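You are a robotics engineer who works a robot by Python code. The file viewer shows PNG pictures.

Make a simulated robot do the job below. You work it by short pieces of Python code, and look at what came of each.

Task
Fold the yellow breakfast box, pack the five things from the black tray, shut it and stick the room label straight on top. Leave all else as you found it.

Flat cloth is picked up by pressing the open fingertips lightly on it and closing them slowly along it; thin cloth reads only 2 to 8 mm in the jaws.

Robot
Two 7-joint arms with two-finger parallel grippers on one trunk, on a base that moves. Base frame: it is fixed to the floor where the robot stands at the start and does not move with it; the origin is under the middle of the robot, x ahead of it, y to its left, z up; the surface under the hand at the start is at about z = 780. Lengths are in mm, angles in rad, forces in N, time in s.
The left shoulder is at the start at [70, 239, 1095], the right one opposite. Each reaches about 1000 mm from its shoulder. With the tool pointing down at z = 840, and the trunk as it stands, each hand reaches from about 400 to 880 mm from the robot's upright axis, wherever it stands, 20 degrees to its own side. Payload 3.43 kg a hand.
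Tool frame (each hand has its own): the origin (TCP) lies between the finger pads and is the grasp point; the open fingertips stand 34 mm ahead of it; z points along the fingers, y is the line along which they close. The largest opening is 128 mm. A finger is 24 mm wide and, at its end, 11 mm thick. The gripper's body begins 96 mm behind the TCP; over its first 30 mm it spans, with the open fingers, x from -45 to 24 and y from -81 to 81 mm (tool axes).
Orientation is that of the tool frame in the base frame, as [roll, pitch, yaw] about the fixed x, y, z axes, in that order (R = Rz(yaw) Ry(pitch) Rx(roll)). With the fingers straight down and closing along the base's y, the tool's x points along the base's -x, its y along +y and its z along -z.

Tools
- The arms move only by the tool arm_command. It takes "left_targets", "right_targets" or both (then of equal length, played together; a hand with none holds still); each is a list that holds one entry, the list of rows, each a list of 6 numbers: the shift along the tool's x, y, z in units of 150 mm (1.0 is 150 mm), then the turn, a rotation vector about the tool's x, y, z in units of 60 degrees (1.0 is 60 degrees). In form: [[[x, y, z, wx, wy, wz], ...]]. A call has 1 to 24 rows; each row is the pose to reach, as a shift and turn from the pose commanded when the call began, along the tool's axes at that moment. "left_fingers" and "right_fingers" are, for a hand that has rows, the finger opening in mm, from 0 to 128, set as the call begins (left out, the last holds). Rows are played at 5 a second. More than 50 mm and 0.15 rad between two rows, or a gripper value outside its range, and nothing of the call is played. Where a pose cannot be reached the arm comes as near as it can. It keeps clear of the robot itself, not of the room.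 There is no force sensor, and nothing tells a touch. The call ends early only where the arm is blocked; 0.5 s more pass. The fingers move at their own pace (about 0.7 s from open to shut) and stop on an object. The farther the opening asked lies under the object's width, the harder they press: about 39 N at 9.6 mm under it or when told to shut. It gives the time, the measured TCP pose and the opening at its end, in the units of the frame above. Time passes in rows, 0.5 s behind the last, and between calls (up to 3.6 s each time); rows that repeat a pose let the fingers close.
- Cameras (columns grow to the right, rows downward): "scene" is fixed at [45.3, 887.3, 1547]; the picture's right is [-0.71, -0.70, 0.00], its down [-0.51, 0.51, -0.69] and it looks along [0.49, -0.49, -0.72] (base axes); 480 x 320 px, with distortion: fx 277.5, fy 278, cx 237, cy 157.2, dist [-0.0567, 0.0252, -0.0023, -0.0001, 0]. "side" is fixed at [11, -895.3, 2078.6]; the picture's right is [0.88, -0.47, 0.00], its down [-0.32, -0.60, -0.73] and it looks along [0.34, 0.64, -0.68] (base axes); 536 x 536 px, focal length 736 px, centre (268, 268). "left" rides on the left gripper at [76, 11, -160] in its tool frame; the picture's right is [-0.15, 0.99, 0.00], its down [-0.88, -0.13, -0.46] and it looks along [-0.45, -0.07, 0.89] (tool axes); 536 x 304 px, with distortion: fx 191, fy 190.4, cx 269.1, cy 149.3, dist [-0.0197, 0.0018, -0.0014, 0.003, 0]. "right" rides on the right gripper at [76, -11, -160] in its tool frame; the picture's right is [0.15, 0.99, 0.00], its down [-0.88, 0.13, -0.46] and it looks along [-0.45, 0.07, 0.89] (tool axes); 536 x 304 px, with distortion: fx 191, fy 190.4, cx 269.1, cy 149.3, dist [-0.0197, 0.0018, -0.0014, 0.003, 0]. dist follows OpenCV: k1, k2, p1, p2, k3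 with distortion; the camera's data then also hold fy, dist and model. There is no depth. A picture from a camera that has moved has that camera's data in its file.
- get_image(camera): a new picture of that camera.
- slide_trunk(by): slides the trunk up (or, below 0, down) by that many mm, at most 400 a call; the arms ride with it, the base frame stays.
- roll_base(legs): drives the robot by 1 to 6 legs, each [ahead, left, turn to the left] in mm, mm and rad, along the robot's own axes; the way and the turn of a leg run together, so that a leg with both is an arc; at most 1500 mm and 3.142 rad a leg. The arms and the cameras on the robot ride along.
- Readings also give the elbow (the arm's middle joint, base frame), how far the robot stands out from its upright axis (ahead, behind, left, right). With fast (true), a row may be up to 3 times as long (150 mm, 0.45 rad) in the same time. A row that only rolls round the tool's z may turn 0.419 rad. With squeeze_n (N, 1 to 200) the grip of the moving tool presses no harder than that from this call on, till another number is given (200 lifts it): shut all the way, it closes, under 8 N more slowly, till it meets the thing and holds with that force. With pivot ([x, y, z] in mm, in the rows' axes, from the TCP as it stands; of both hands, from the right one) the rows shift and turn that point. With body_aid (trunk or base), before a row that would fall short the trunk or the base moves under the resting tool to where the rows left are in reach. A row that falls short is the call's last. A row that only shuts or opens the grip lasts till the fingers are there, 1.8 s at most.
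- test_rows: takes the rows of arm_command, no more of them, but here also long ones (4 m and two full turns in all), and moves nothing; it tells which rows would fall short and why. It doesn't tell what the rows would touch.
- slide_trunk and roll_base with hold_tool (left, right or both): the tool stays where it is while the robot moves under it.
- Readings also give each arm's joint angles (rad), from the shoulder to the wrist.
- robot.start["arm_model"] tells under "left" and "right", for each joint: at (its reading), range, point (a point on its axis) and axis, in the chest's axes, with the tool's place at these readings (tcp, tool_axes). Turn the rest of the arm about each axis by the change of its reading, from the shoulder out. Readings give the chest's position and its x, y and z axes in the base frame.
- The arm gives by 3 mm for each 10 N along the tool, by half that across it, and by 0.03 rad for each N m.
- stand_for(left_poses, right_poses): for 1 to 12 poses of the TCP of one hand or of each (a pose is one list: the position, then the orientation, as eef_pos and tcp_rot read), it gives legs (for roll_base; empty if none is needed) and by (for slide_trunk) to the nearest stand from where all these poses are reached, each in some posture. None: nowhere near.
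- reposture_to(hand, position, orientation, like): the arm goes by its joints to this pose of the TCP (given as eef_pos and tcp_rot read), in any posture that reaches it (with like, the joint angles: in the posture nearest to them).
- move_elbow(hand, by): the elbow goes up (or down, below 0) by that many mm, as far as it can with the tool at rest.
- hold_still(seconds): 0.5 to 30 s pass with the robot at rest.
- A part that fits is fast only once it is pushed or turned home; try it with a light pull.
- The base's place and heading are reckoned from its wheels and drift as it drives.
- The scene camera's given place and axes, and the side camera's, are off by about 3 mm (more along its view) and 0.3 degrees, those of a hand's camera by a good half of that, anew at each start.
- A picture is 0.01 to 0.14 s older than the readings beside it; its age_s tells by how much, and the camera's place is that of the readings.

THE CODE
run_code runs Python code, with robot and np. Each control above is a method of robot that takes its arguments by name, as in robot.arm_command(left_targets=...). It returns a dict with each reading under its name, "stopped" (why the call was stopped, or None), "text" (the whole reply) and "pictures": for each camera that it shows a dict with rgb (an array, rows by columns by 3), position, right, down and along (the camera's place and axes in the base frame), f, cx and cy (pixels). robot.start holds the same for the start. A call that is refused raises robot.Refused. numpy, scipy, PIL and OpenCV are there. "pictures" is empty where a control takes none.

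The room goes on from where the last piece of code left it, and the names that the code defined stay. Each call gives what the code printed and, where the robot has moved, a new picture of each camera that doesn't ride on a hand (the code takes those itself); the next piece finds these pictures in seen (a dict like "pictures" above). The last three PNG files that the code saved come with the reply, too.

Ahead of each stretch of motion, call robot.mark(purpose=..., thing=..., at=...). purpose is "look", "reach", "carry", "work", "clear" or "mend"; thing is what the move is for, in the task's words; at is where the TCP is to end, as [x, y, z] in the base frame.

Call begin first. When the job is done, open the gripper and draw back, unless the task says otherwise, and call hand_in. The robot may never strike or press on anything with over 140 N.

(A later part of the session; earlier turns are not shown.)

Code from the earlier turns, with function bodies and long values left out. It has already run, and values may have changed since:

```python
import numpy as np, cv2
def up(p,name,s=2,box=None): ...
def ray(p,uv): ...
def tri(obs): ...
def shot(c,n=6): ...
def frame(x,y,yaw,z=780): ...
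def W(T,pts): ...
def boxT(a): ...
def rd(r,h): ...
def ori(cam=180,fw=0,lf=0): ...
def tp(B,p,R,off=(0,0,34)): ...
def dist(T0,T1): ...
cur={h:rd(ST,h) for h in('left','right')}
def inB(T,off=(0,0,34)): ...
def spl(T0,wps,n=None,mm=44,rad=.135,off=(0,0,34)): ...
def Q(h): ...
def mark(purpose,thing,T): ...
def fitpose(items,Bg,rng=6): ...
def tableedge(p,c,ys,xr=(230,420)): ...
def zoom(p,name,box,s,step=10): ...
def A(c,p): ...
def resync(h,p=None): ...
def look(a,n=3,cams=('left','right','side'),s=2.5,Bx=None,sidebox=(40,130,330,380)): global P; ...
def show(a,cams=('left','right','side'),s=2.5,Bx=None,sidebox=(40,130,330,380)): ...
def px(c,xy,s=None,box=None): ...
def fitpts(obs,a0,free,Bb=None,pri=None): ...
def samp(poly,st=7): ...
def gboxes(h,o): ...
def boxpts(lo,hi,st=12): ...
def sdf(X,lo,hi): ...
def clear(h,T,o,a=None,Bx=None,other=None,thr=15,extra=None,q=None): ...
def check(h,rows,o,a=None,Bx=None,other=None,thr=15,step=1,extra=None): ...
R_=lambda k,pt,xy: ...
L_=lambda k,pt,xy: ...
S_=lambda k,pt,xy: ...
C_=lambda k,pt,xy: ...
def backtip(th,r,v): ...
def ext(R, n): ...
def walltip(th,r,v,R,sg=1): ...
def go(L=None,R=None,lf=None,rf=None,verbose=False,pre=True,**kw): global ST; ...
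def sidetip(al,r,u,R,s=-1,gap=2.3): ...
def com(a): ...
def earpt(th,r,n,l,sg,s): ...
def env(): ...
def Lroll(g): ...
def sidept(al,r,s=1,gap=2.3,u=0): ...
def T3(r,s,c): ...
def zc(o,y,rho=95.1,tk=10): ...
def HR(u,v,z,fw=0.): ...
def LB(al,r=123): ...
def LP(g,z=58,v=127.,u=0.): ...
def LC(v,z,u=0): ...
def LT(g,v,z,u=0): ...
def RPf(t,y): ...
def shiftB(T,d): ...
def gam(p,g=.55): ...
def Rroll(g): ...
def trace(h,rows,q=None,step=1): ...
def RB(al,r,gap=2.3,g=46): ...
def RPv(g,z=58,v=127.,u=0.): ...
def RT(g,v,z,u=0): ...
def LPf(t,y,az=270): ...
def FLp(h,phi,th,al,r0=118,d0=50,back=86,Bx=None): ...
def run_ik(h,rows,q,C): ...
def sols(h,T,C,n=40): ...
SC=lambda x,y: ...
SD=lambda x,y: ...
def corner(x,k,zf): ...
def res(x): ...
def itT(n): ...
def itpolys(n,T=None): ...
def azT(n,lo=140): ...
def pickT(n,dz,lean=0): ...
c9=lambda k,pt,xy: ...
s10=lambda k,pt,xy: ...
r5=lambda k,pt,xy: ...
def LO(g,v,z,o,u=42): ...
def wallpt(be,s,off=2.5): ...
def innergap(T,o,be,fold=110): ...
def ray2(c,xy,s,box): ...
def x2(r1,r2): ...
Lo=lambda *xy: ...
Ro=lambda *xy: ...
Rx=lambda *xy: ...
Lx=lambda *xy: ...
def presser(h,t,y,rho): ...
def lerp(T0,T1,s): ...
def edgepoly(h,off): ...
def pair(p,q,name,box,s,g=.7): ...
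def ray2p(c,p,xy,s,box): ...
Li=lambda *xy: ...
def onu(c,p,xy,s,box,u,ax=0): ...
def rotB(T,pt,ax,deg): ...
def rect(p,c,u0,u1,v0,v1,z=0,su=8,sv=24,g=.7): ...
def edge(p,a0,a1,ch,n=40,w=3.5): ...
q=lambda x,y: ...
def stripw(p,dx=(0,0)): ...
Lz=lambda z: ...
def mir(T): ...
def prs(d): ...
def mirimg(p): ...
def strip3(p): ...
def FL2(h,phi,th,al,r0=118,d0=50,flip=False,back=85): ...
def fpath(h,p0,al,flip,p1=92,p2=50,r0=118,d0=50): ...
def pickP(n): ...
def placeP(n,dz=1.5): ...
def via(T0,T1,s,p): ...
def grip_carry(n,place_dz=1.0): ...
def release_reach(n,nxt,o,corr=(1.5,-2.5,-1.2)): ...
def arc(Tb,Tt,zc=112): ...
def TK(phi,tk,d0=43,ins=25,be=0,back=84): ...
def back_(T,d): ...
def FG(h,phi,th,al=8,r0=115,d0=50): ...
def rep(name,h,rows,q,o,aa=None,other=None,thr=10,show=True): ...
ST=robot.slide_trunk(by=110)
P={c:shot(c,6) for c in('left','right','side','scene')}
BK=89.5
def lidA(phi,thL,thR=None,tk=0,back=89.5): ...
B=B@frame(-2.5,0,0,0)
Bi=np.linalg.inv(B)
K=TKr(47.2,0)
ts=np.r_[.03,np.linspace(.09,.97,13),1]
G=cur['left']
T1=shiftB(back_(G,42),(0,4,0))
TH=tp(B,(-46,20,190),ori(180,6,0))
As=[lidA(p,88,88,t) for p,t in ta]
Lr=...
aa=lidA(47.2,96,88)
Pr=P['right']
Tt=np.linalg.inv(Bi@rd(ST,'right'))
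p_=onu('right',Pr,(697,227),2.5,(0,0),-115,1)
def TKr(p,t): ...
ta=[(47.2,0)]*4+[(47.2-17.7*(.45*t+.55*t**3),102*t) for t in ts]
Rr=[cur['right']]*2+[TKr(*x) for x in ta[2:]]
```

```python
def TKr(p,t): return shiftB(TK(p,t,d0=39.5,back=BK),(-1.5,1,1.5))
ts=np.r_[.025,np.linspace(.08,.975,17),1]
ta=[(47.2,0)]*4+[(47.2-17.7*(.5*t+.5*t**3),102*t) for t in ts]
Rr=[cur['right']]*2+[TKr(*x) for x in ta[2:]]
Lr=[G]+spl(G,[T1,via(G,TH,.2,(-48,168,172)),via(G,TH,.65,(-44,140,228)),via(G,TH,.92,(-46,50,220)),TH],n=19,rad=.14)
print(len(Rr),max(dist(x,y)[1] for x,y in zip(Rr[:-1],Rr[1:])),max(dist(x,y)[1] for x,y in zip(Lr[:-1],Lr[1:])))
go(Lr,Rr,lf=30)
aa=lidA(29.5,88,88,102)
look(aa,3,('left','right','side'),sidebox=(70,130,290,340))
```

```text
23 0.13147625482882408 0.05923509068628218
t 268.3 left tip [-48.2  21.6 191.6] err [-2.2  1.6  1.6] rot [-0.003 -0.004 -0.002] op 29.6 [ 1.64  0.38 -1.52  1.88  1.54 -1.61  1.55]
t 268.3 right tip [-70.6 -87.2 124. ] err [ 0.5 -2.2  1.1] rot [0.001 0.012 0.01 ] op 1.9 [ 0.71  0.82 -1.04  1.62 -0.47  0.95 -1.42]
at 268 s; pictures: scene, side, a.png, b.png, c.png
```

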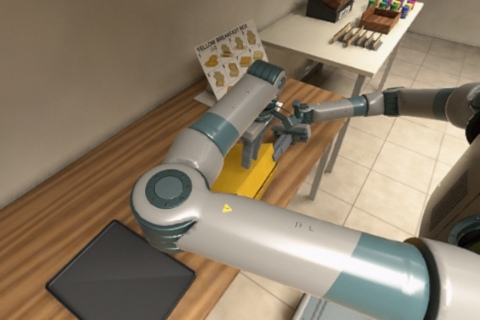

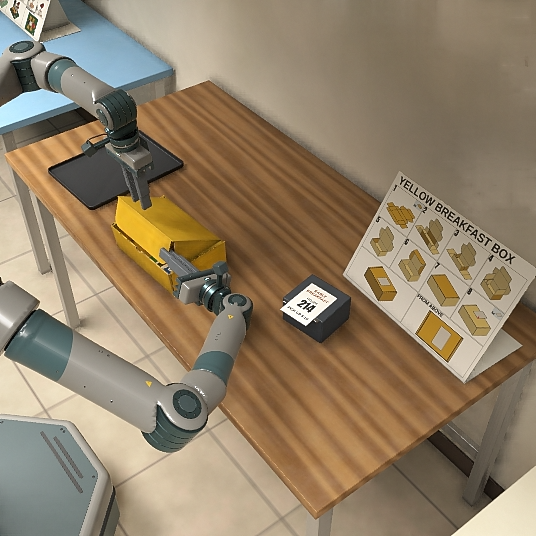

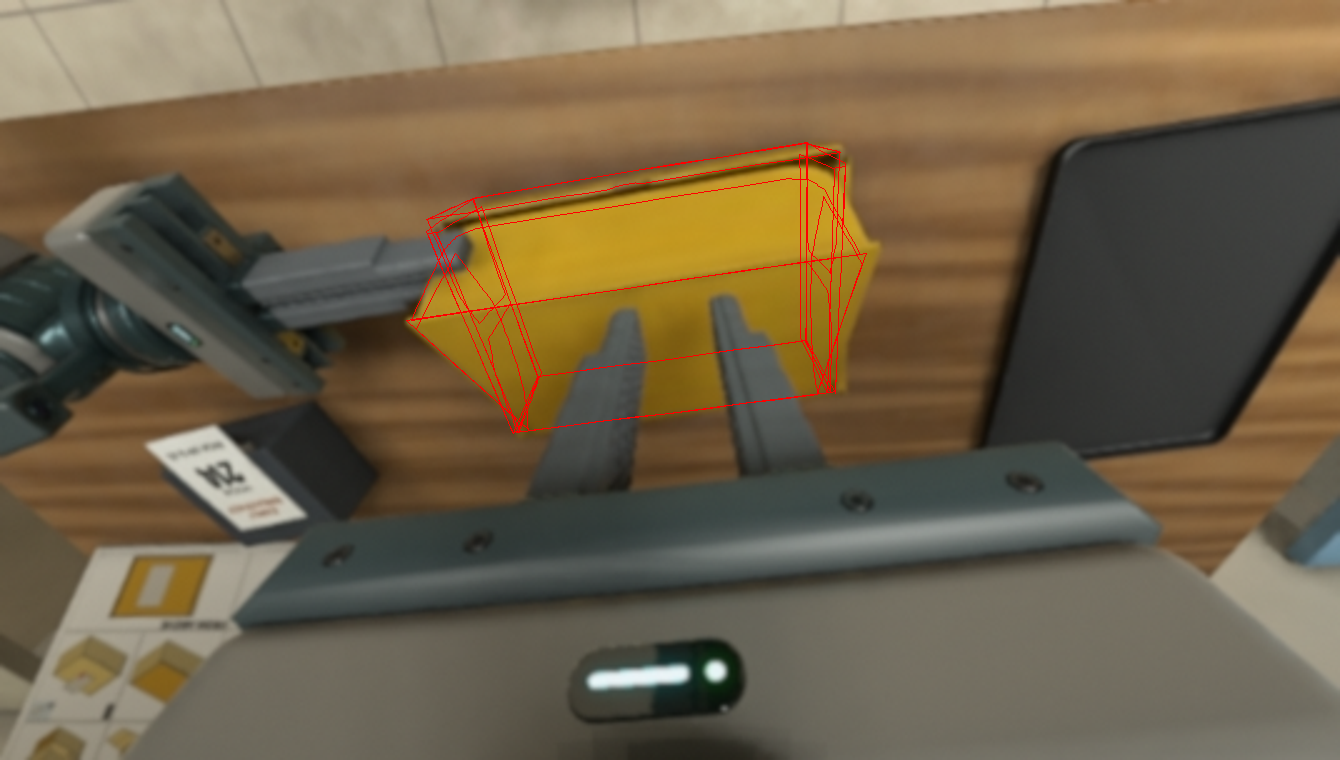

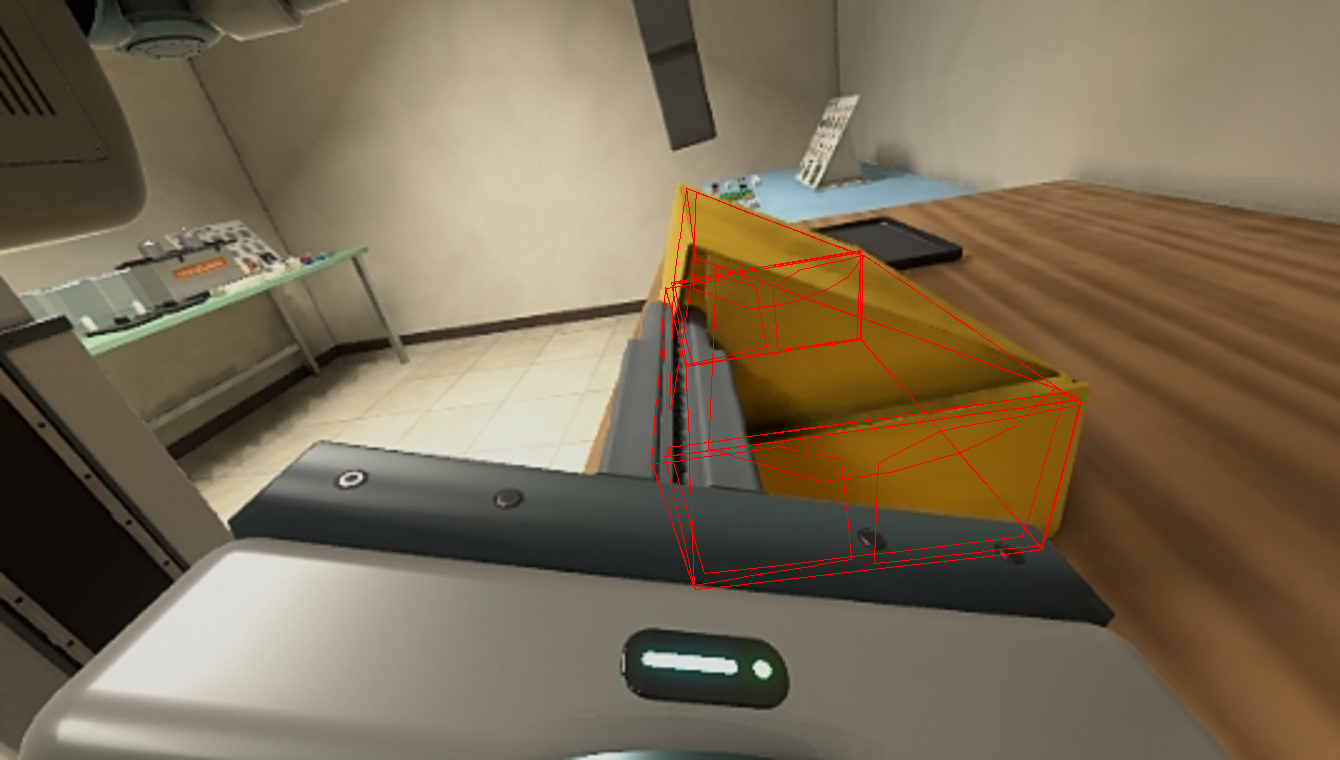

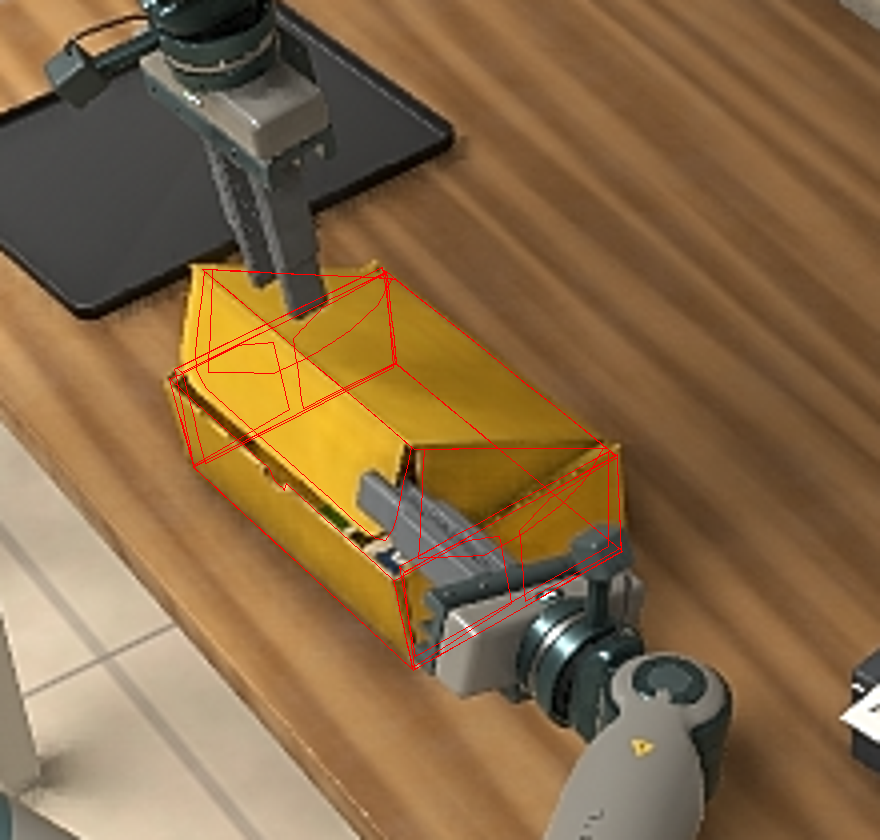

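```python
P={c:shot(c,8) for c in('left','right','side')}
up(gam(P['left'],.8),'a.png',7,(155,45,365,185))
up(gam(P['side'],.8),'b.png',11,(105,188,235,305))
up(gam(P['right'],.7),'c.png',7,(250,65,445,225))
```

```text
at 268 s; pictures: a.png, b.png, c.png
```

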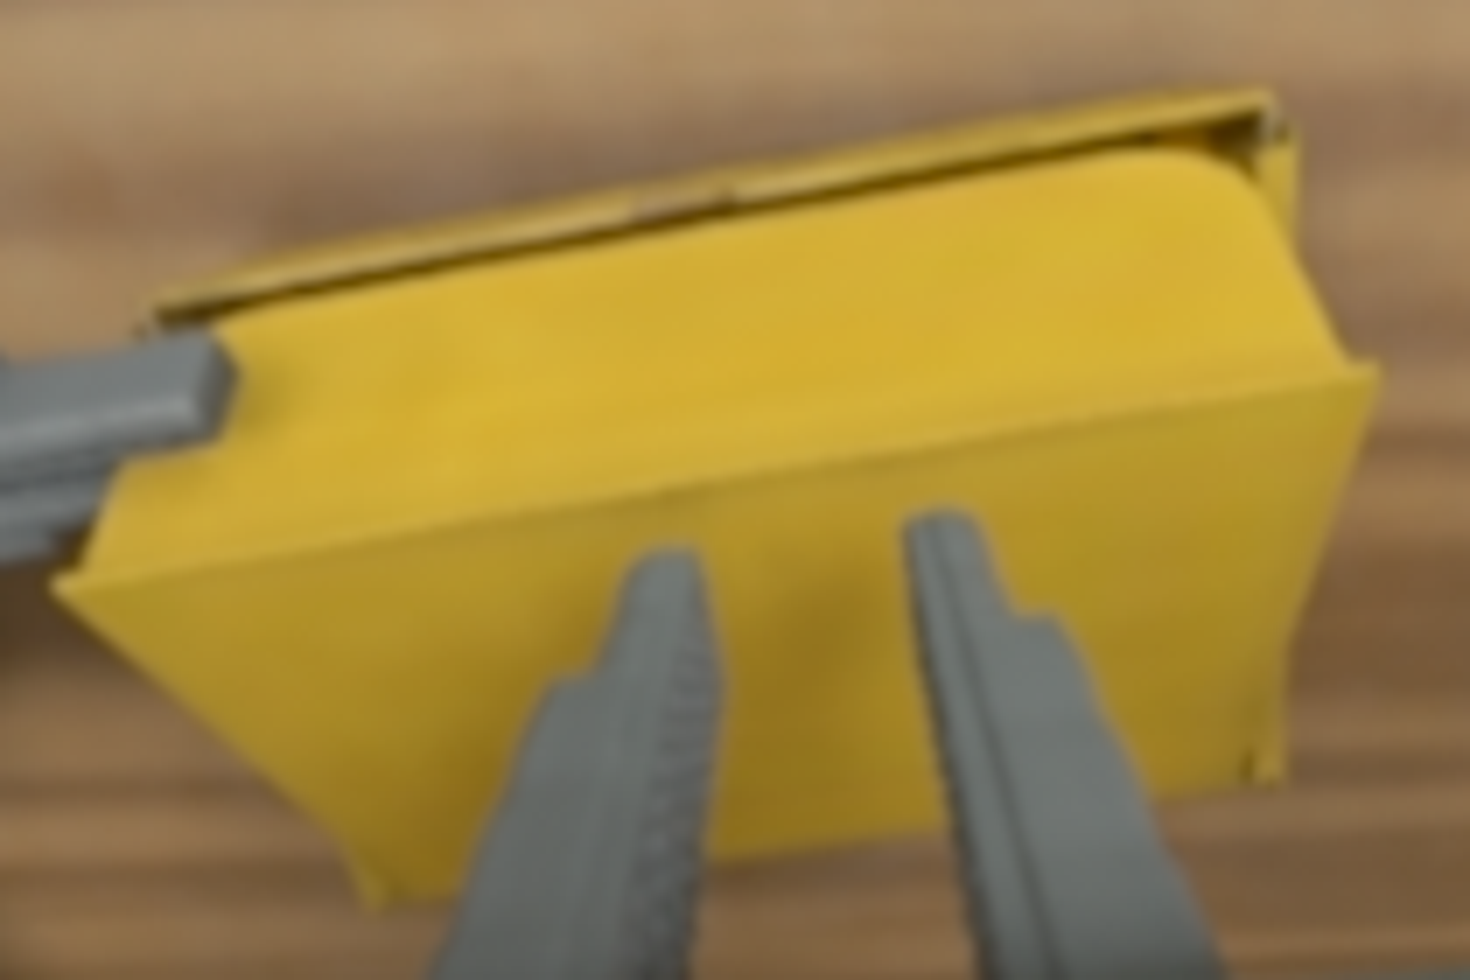

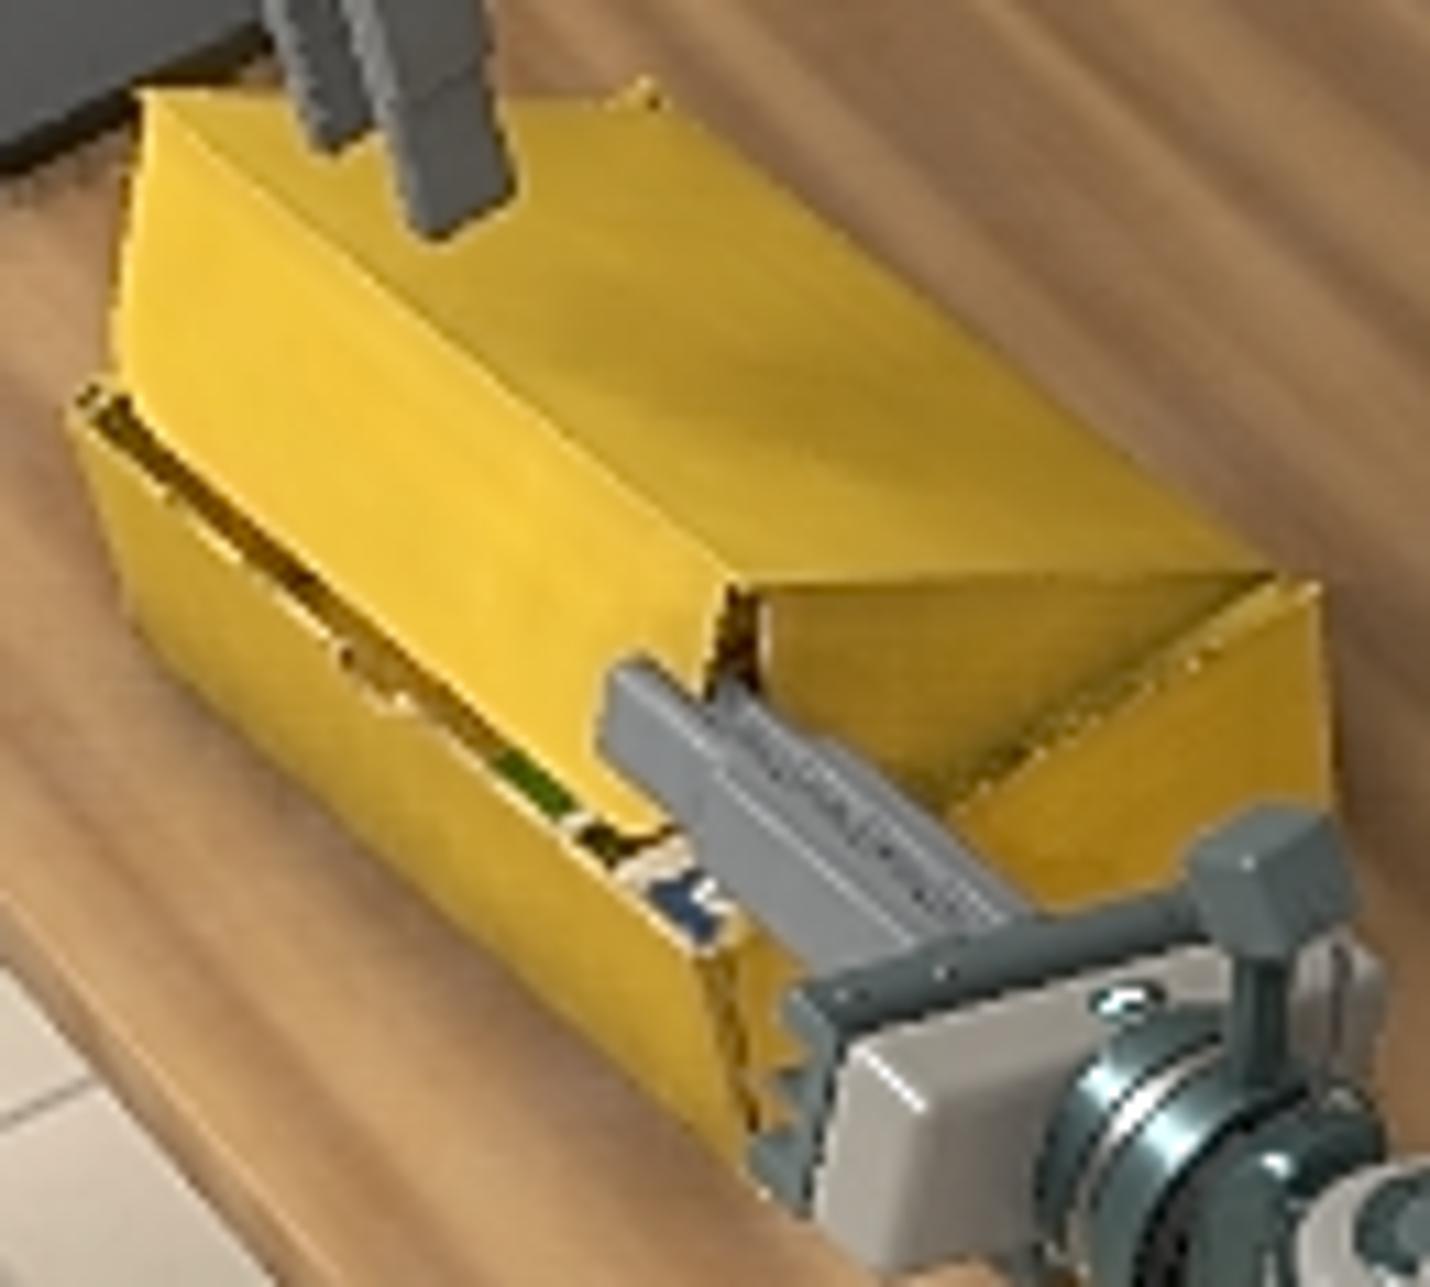

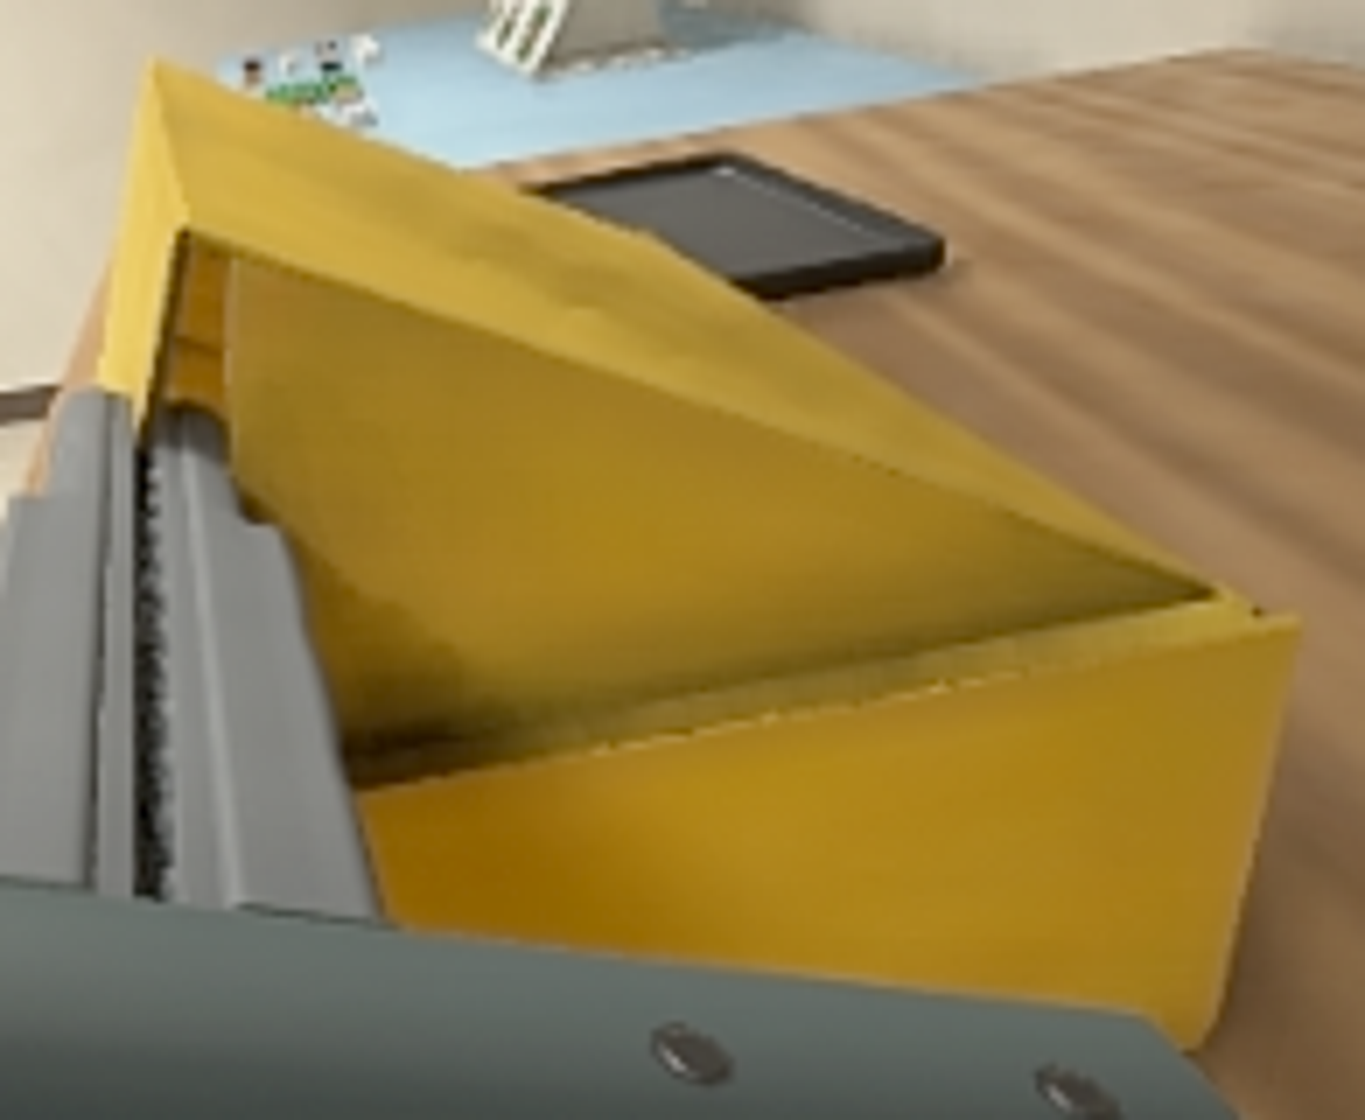

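```python
def plane(c,p,pts,s,box):
    p=A(c,p);o_=W(Bi,p['position']);D=np.array([Bi[:3,:3]@ray(p,px(c,xy,s,box))[0] for xy in pts]);n=np.linalg.svd(D)[2][-1];return n,n@o_
def cut(p1,p2,vs=(-90,0,90)):
    return [np.linalg.solve(np.array([p1[0],p2[0],[0,1,0]]),[p1[1],p2[1],v]).round(1) for v in vs]
LB=(7,(155,45));SBx=(11,(105,188));RB=(7,(250,65))
print('tip',cut(plane('left',P['left'],[(300,303),(700,226),(1100,154)],*LB),plane('side',P['side'],[(160,435),(400,645),(610,828)],*SBx)))
print('wall',cut(plane('left',P['left'],[(300,283),(900,172),(1150,128)],*LB),plane('side',P['side'],[(130,456),(500,775),(690,940)],*SBx)))
print('hinge',cut(plane('left',P['left'],[(90,585),(700,488),(1370,382)],*LB),plane('side',P['side'],[(150,100),(440,350),(735,585)],*SBx)))
def tr(obs): X,r=tri([(A(c,P[c]),px(c,xy,*sb)) for c,xy,sb in obs]);print(W(Bi,X).round(1),r)
tr([('left',(372,908),LB),('side',(1318,585),SBx),('right',(1298,620),RB)])
tr([('left',(1284,782),LB),('side',(645,80),SBx),('right',(645,232),RB)])
tr([('left',(1380,370),LB),('side',(137,90),SBx),('right',(155,55),RB)])
tr([('left',(50,585),LB),('side',(735,582),SBx),('right',(183,222),RB)])
tr([('left',(1272,95),LB),('side',(68,412),SBx)])
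tr([('left',(148,298),LB),('side',(705,955),SBx)])
```

```text
tip [array([-81.8, -90. ,  86.5]), array([-84.5,   0. ,  89.8]), array([-87.2,  90. ,  93.1])]
wall [array([-83.6, -90. ,  75.3]), array([-85.3,   0. ,  75.6]), array([-87.,  90.,  76.])]
hinge [array([-50.3, -90. , 146.2]), array([-51.3,   0. , 146.1]), array([-52.4,  90. , 146. ])]
[  86.1 -121.    85.3] [array([-0.,  1.]), array([-0.3,  0.1]), array([-0.8,  1.1])]
[ 79.2 132.9  86.2] [array([-0.2,  0.1]), array([-0.1, -0.2]), array([-0. ,  0.2])]
[-61.5 117.9 163.4] [array([0.1, 0. ]), array([ 0.3, -0.4]), array([-0.5,  0.4])]
[ -58.4 -110.9  163.7] [array([-0., -0.]), array([ 0.2, -0.4]), array([-0.8,  0.9])]
[-90.3 125.6  77.7] [array([ 0.1, -0.2]), array([ 0.1, -0. ])]
[ -84.2 -119.1   73.8] [array([0. , 0.9]), array([-0.5,  0.3])]
at 268 s; pictures: none, as the robot has not moved
```

```python
Tm=Bi@rd(ST,'right');print(Tm.round(3))
Hl=np.array([-61.5,117.9,163.4]);Hr=np.array([-58.4,-110.9,163.7]);ev=(Hl-Hr)/np.linalg.norm(Hl-Hr)
et=-Tm[:3,0];et=et-ev*(et@ev);et/=np.linalg.norm(et);nn=np.cross(ev,et);nn*=-np.sign(nn[0])
p0=W(Tm,[0,0,20])+1.25*nn;print('normal',nn.round(3),'hinge off plane',(Hr-p0)@nn)
def onpl(c,xy,sb):
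    p=A(c,P[c]);o_=W(Bi,p['position']);d=Bi[:3,:3]@ray(p,px(c,xy,*sb))[0];X=o_+d*((p0-o_)@nn)/(d@nn);return X
for c,xy,sb in [('left',(300,303),LB),('left',(700,226),LB),('left',(1100,154),LB),('side',(160,435),SBx),('side',(400,645),SBx),('side',(610,828),SBx)]:
    X=onpl(c,xy,sb);print(c,X.round(1),'len',((X-Hr)@et).round(1))
for xy in[(300,283),(900,172),(1150,128)]: print('wall in',onu('left',P['left'],xy,*LB,78,2))
for xy in[(130,456),(500,775),(690,940)]: print('wall in side',onu('side',P['side'],xy,*SBx,78,2))
print(W(Bi,A('left',P['left'])['position']))
```

```text
[[   0.312    0.95    -0.01   -70.288]
 [   0.002    0.01     1.    -121.156]
 [   0.95    -0.312    0.001  124.   ]
 [   0.       0.       0.       1.   ]]
normal [-0.95  -0.012  0.312] hinge off plane -0.20719338842044613
left [-82.9 -78.7  91.2] len 76.3
left [-84.7   6.9  89.1] len 78.4
left [-86.   88.5  88.3] len 79.2
side [-85.5  90.9  90.1] len 77.3
side [-84.4  -6.2  89.6] len 77.9
side [-83.4 -86.7  89.4] len 78.3
wall in [-84.2 -82.4  78. ]
wall in [-86.7  49.   78. ]
wall in [-87.5 100.8  78. ]
wall in side [-88.3 102.3  78. ]
wall in side [-85.7 -45.5  78. ]
wall in side [ -84.7 -116.9   78. ]
[-143.785   32.951  374.813]
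at 268 s; pictures: none, as the robot has not moved
```

```python
T0=cur['right']
def low(dphi,ex,du):
    T=rotB(T0,(83,0,83),(0,-1,0),dphi)      # about the lid's hinge
    c=W(Bi@T,[39.5,0,20]);T=rotB(T,c,(0,-1,0),ex)   # about the tuck's hinge
    return shiftB(T,(du,0,0))
print(inB(low(5.4,2.5,3)),(Bi@low(5.4,2.5,3))[:3,0])
Rr=[low(1,1.5,1.5),low(2.5,2.5,3),low(4,2.5,3.5),low(5.6,2.5,3.5)]
Lr=[shiftB(cur['left'],(0,-2*i,-7*i)) for i in(1,2,3,4)]
print(inB(Lr[-1]))
go(Lr,Rr)
P={c:shot(c,8) for c in('left','right','side')}
up(gam(P['left'],.8),'a.png',6,(145,35,385,195))
up(gam(P['side'],.8),'b.png',10,(105,188,235,305))
up(gam(P['right'],.7),'c.png',6,(250,65,445,225))
```

```text
[-69.515 -85.    107.982] [0.167 0.    0.986]
[-46.  12. 162.]
t 269.8 left tip [-48.7  13.5 164. ] err [-2.7  1.5  2. ] rot [-0.003 -0.004 -0.003] op 29.6 [ 1.59  0.36 -1.55  1.87  1.49 -1.59  1.56]
t 269.8 right tip [-67.9 -85.7 107.7] err [ 1.2 -0.7  0.3] rot [0.003 0.015 0.01 ] op 1.9 [ 0.67  0.78 -1.01  1.57 -0.5   0.98 -1.56]
at 270 s; pictures: scene, side, a.png, b.png, c.png
```

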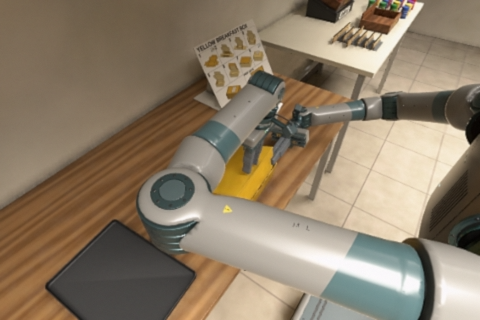

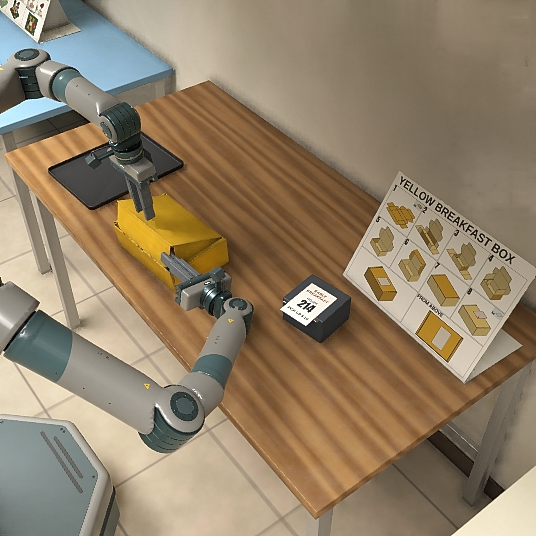

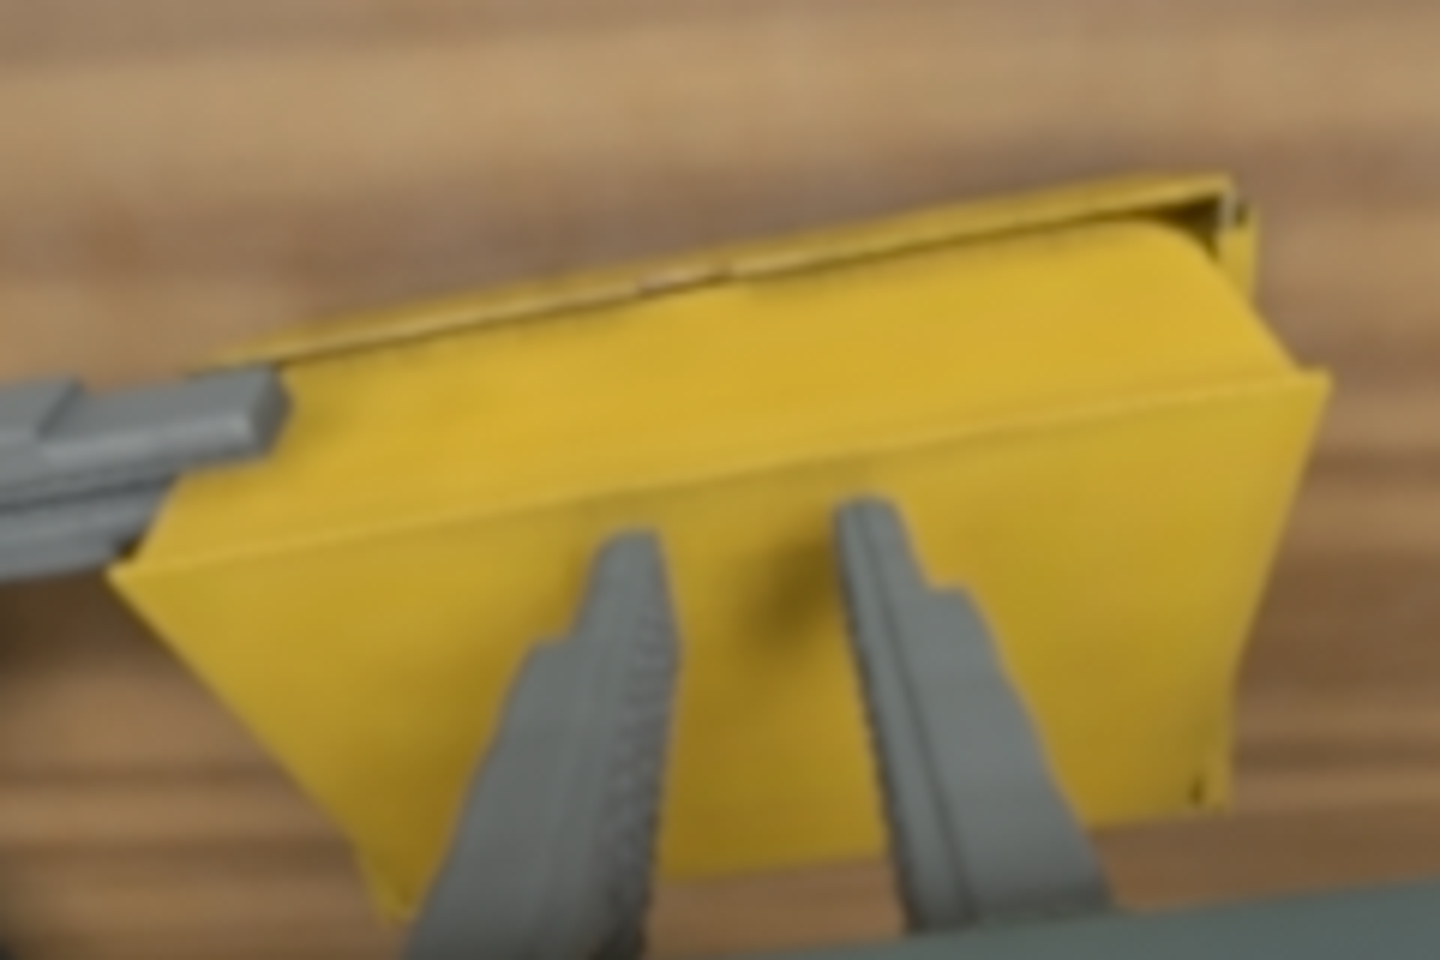

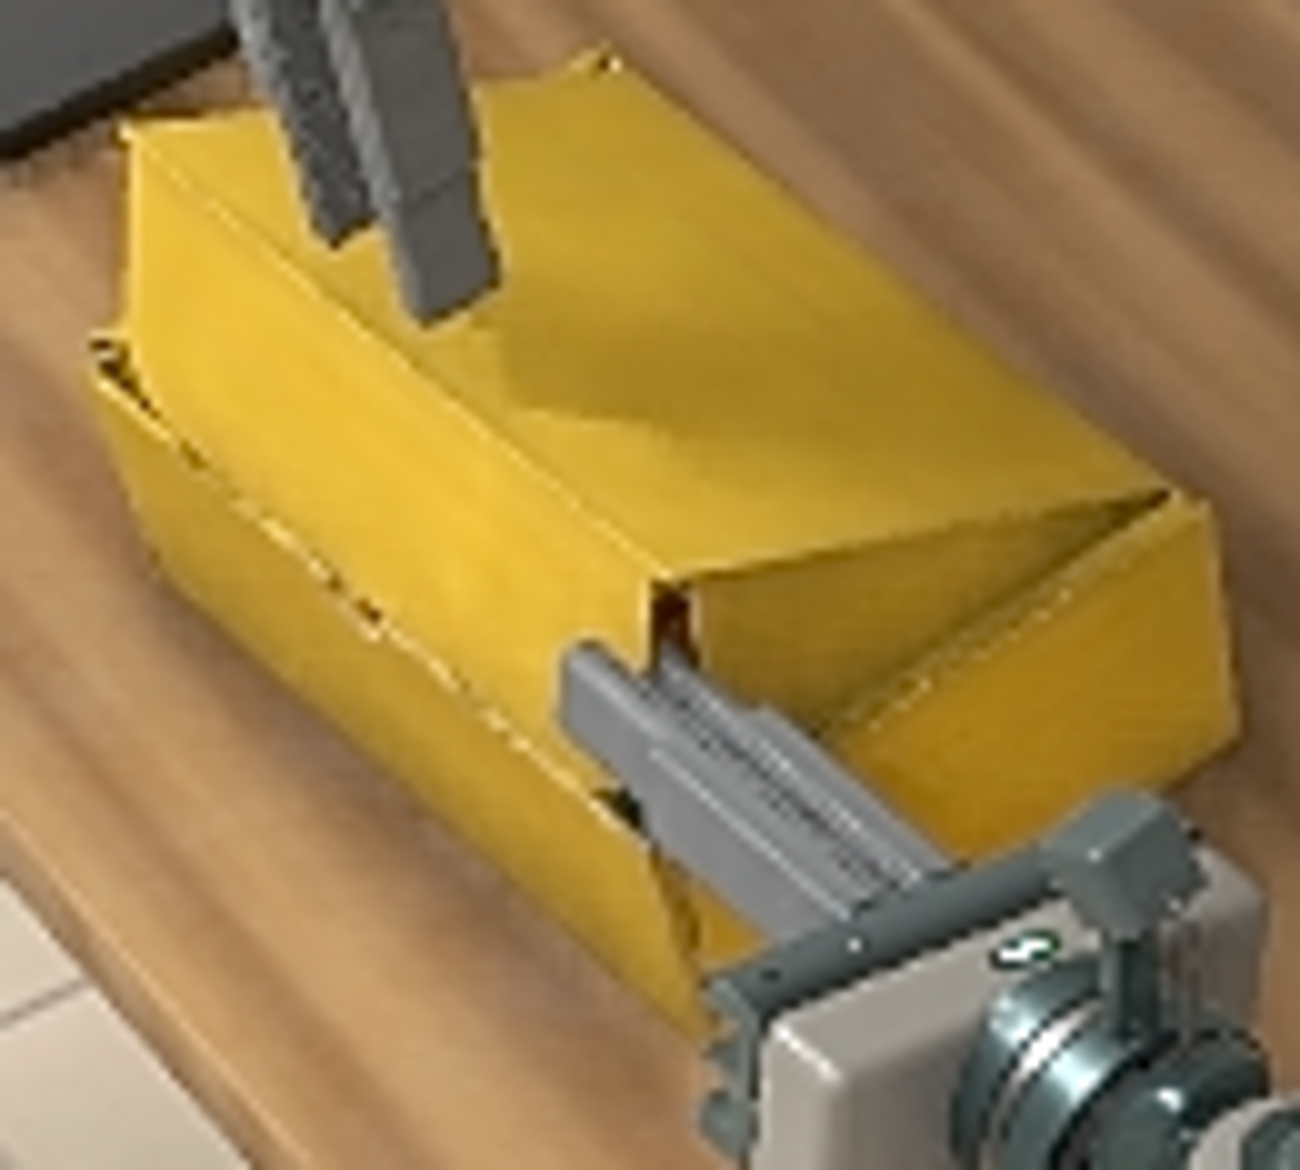

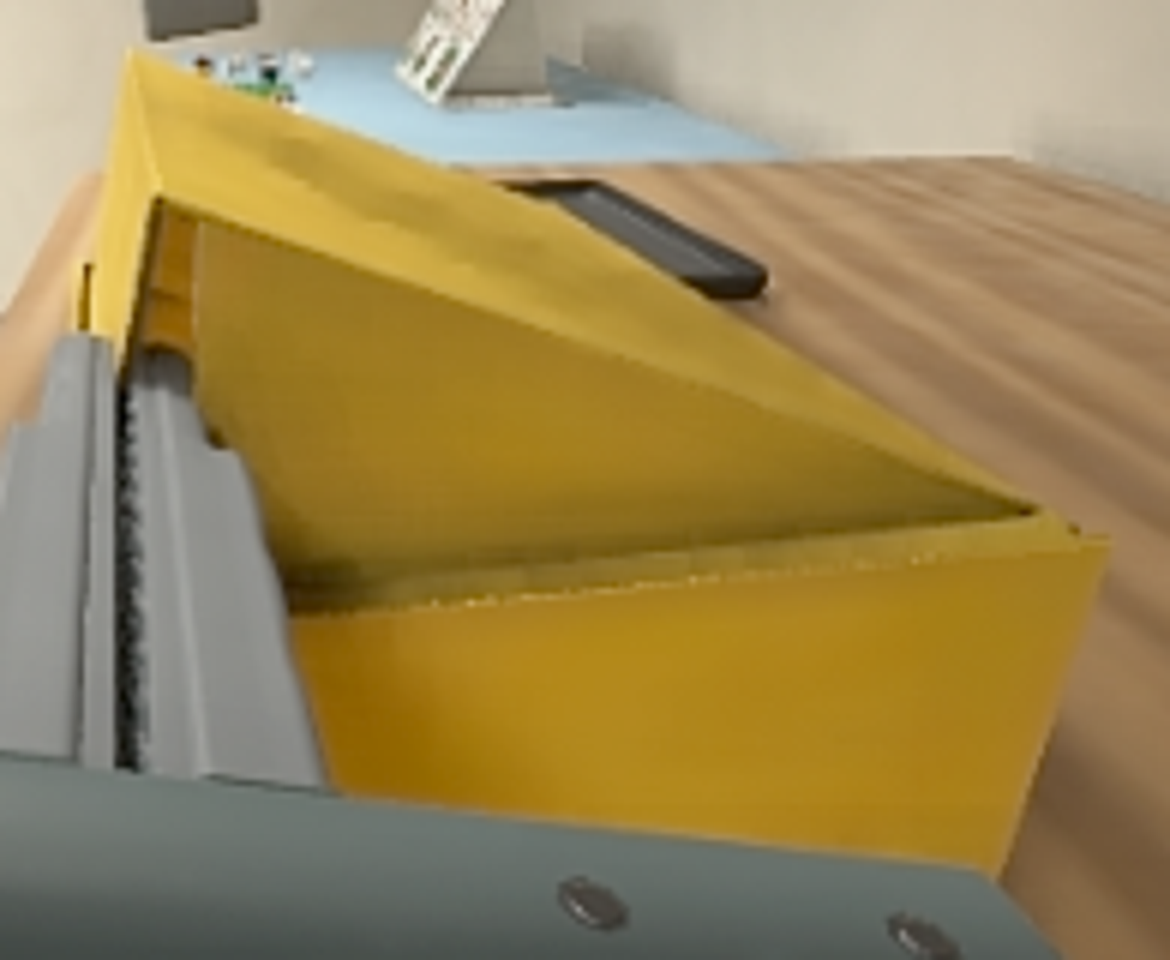

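```python
T0=cur['right'];c=W(Bi@T0,[39.5,0,20])
Te=shiftB(rotB(T0,c,(0,-1,0),-3.0),(-2.5,0,-8.6));print(inB(Te),(Bi@Te)[:3,0])
Rr=[lerp(T0,Te,s) for s in(.35,.7,1,1)]
TL1=tp(B,(-44,4,129.5),ori(180,6,0))
Lr=[lerp(cur['left'],TL1,s) for s in(.3,.6,.85,1)]
mark('work','lid of the box',TL1)
go(Lr,Rr)
P={c:shot(c,6) for c in('left','right','side')}
up(gam(P['left'],.8),'a.png',5,(115,25,405,215))
up(gam(P['side'],.8),'b.png',10,(105,188,235,305))
up(gam(P['right'],.7),'c.png',6,(250,65,445,225))
```

```text
[-73.632 -85.     99.23 ] [ 0.215 -0.     0.977]
t 271.0 left tip [-45.    5.9 138.4] err [-1.   1.9  8.9] rot [ 0.005 -0.001 -0.001] op 29.7 [ 1.56  0.34 -1.57  1.85  1.45 -1.57  1.56]
t 271.0 right tip [-73.5 -87.7  97.2] err [ 0.1 -2.7 -2. ] rot [-0.     0.004 -0.013] op 1.6 [ 0.65  0.79 -1.01  1.59 -0.5   0.95 -1.54]
at 271 s; pictures: scene, side, a.png, b.png, c.png
```

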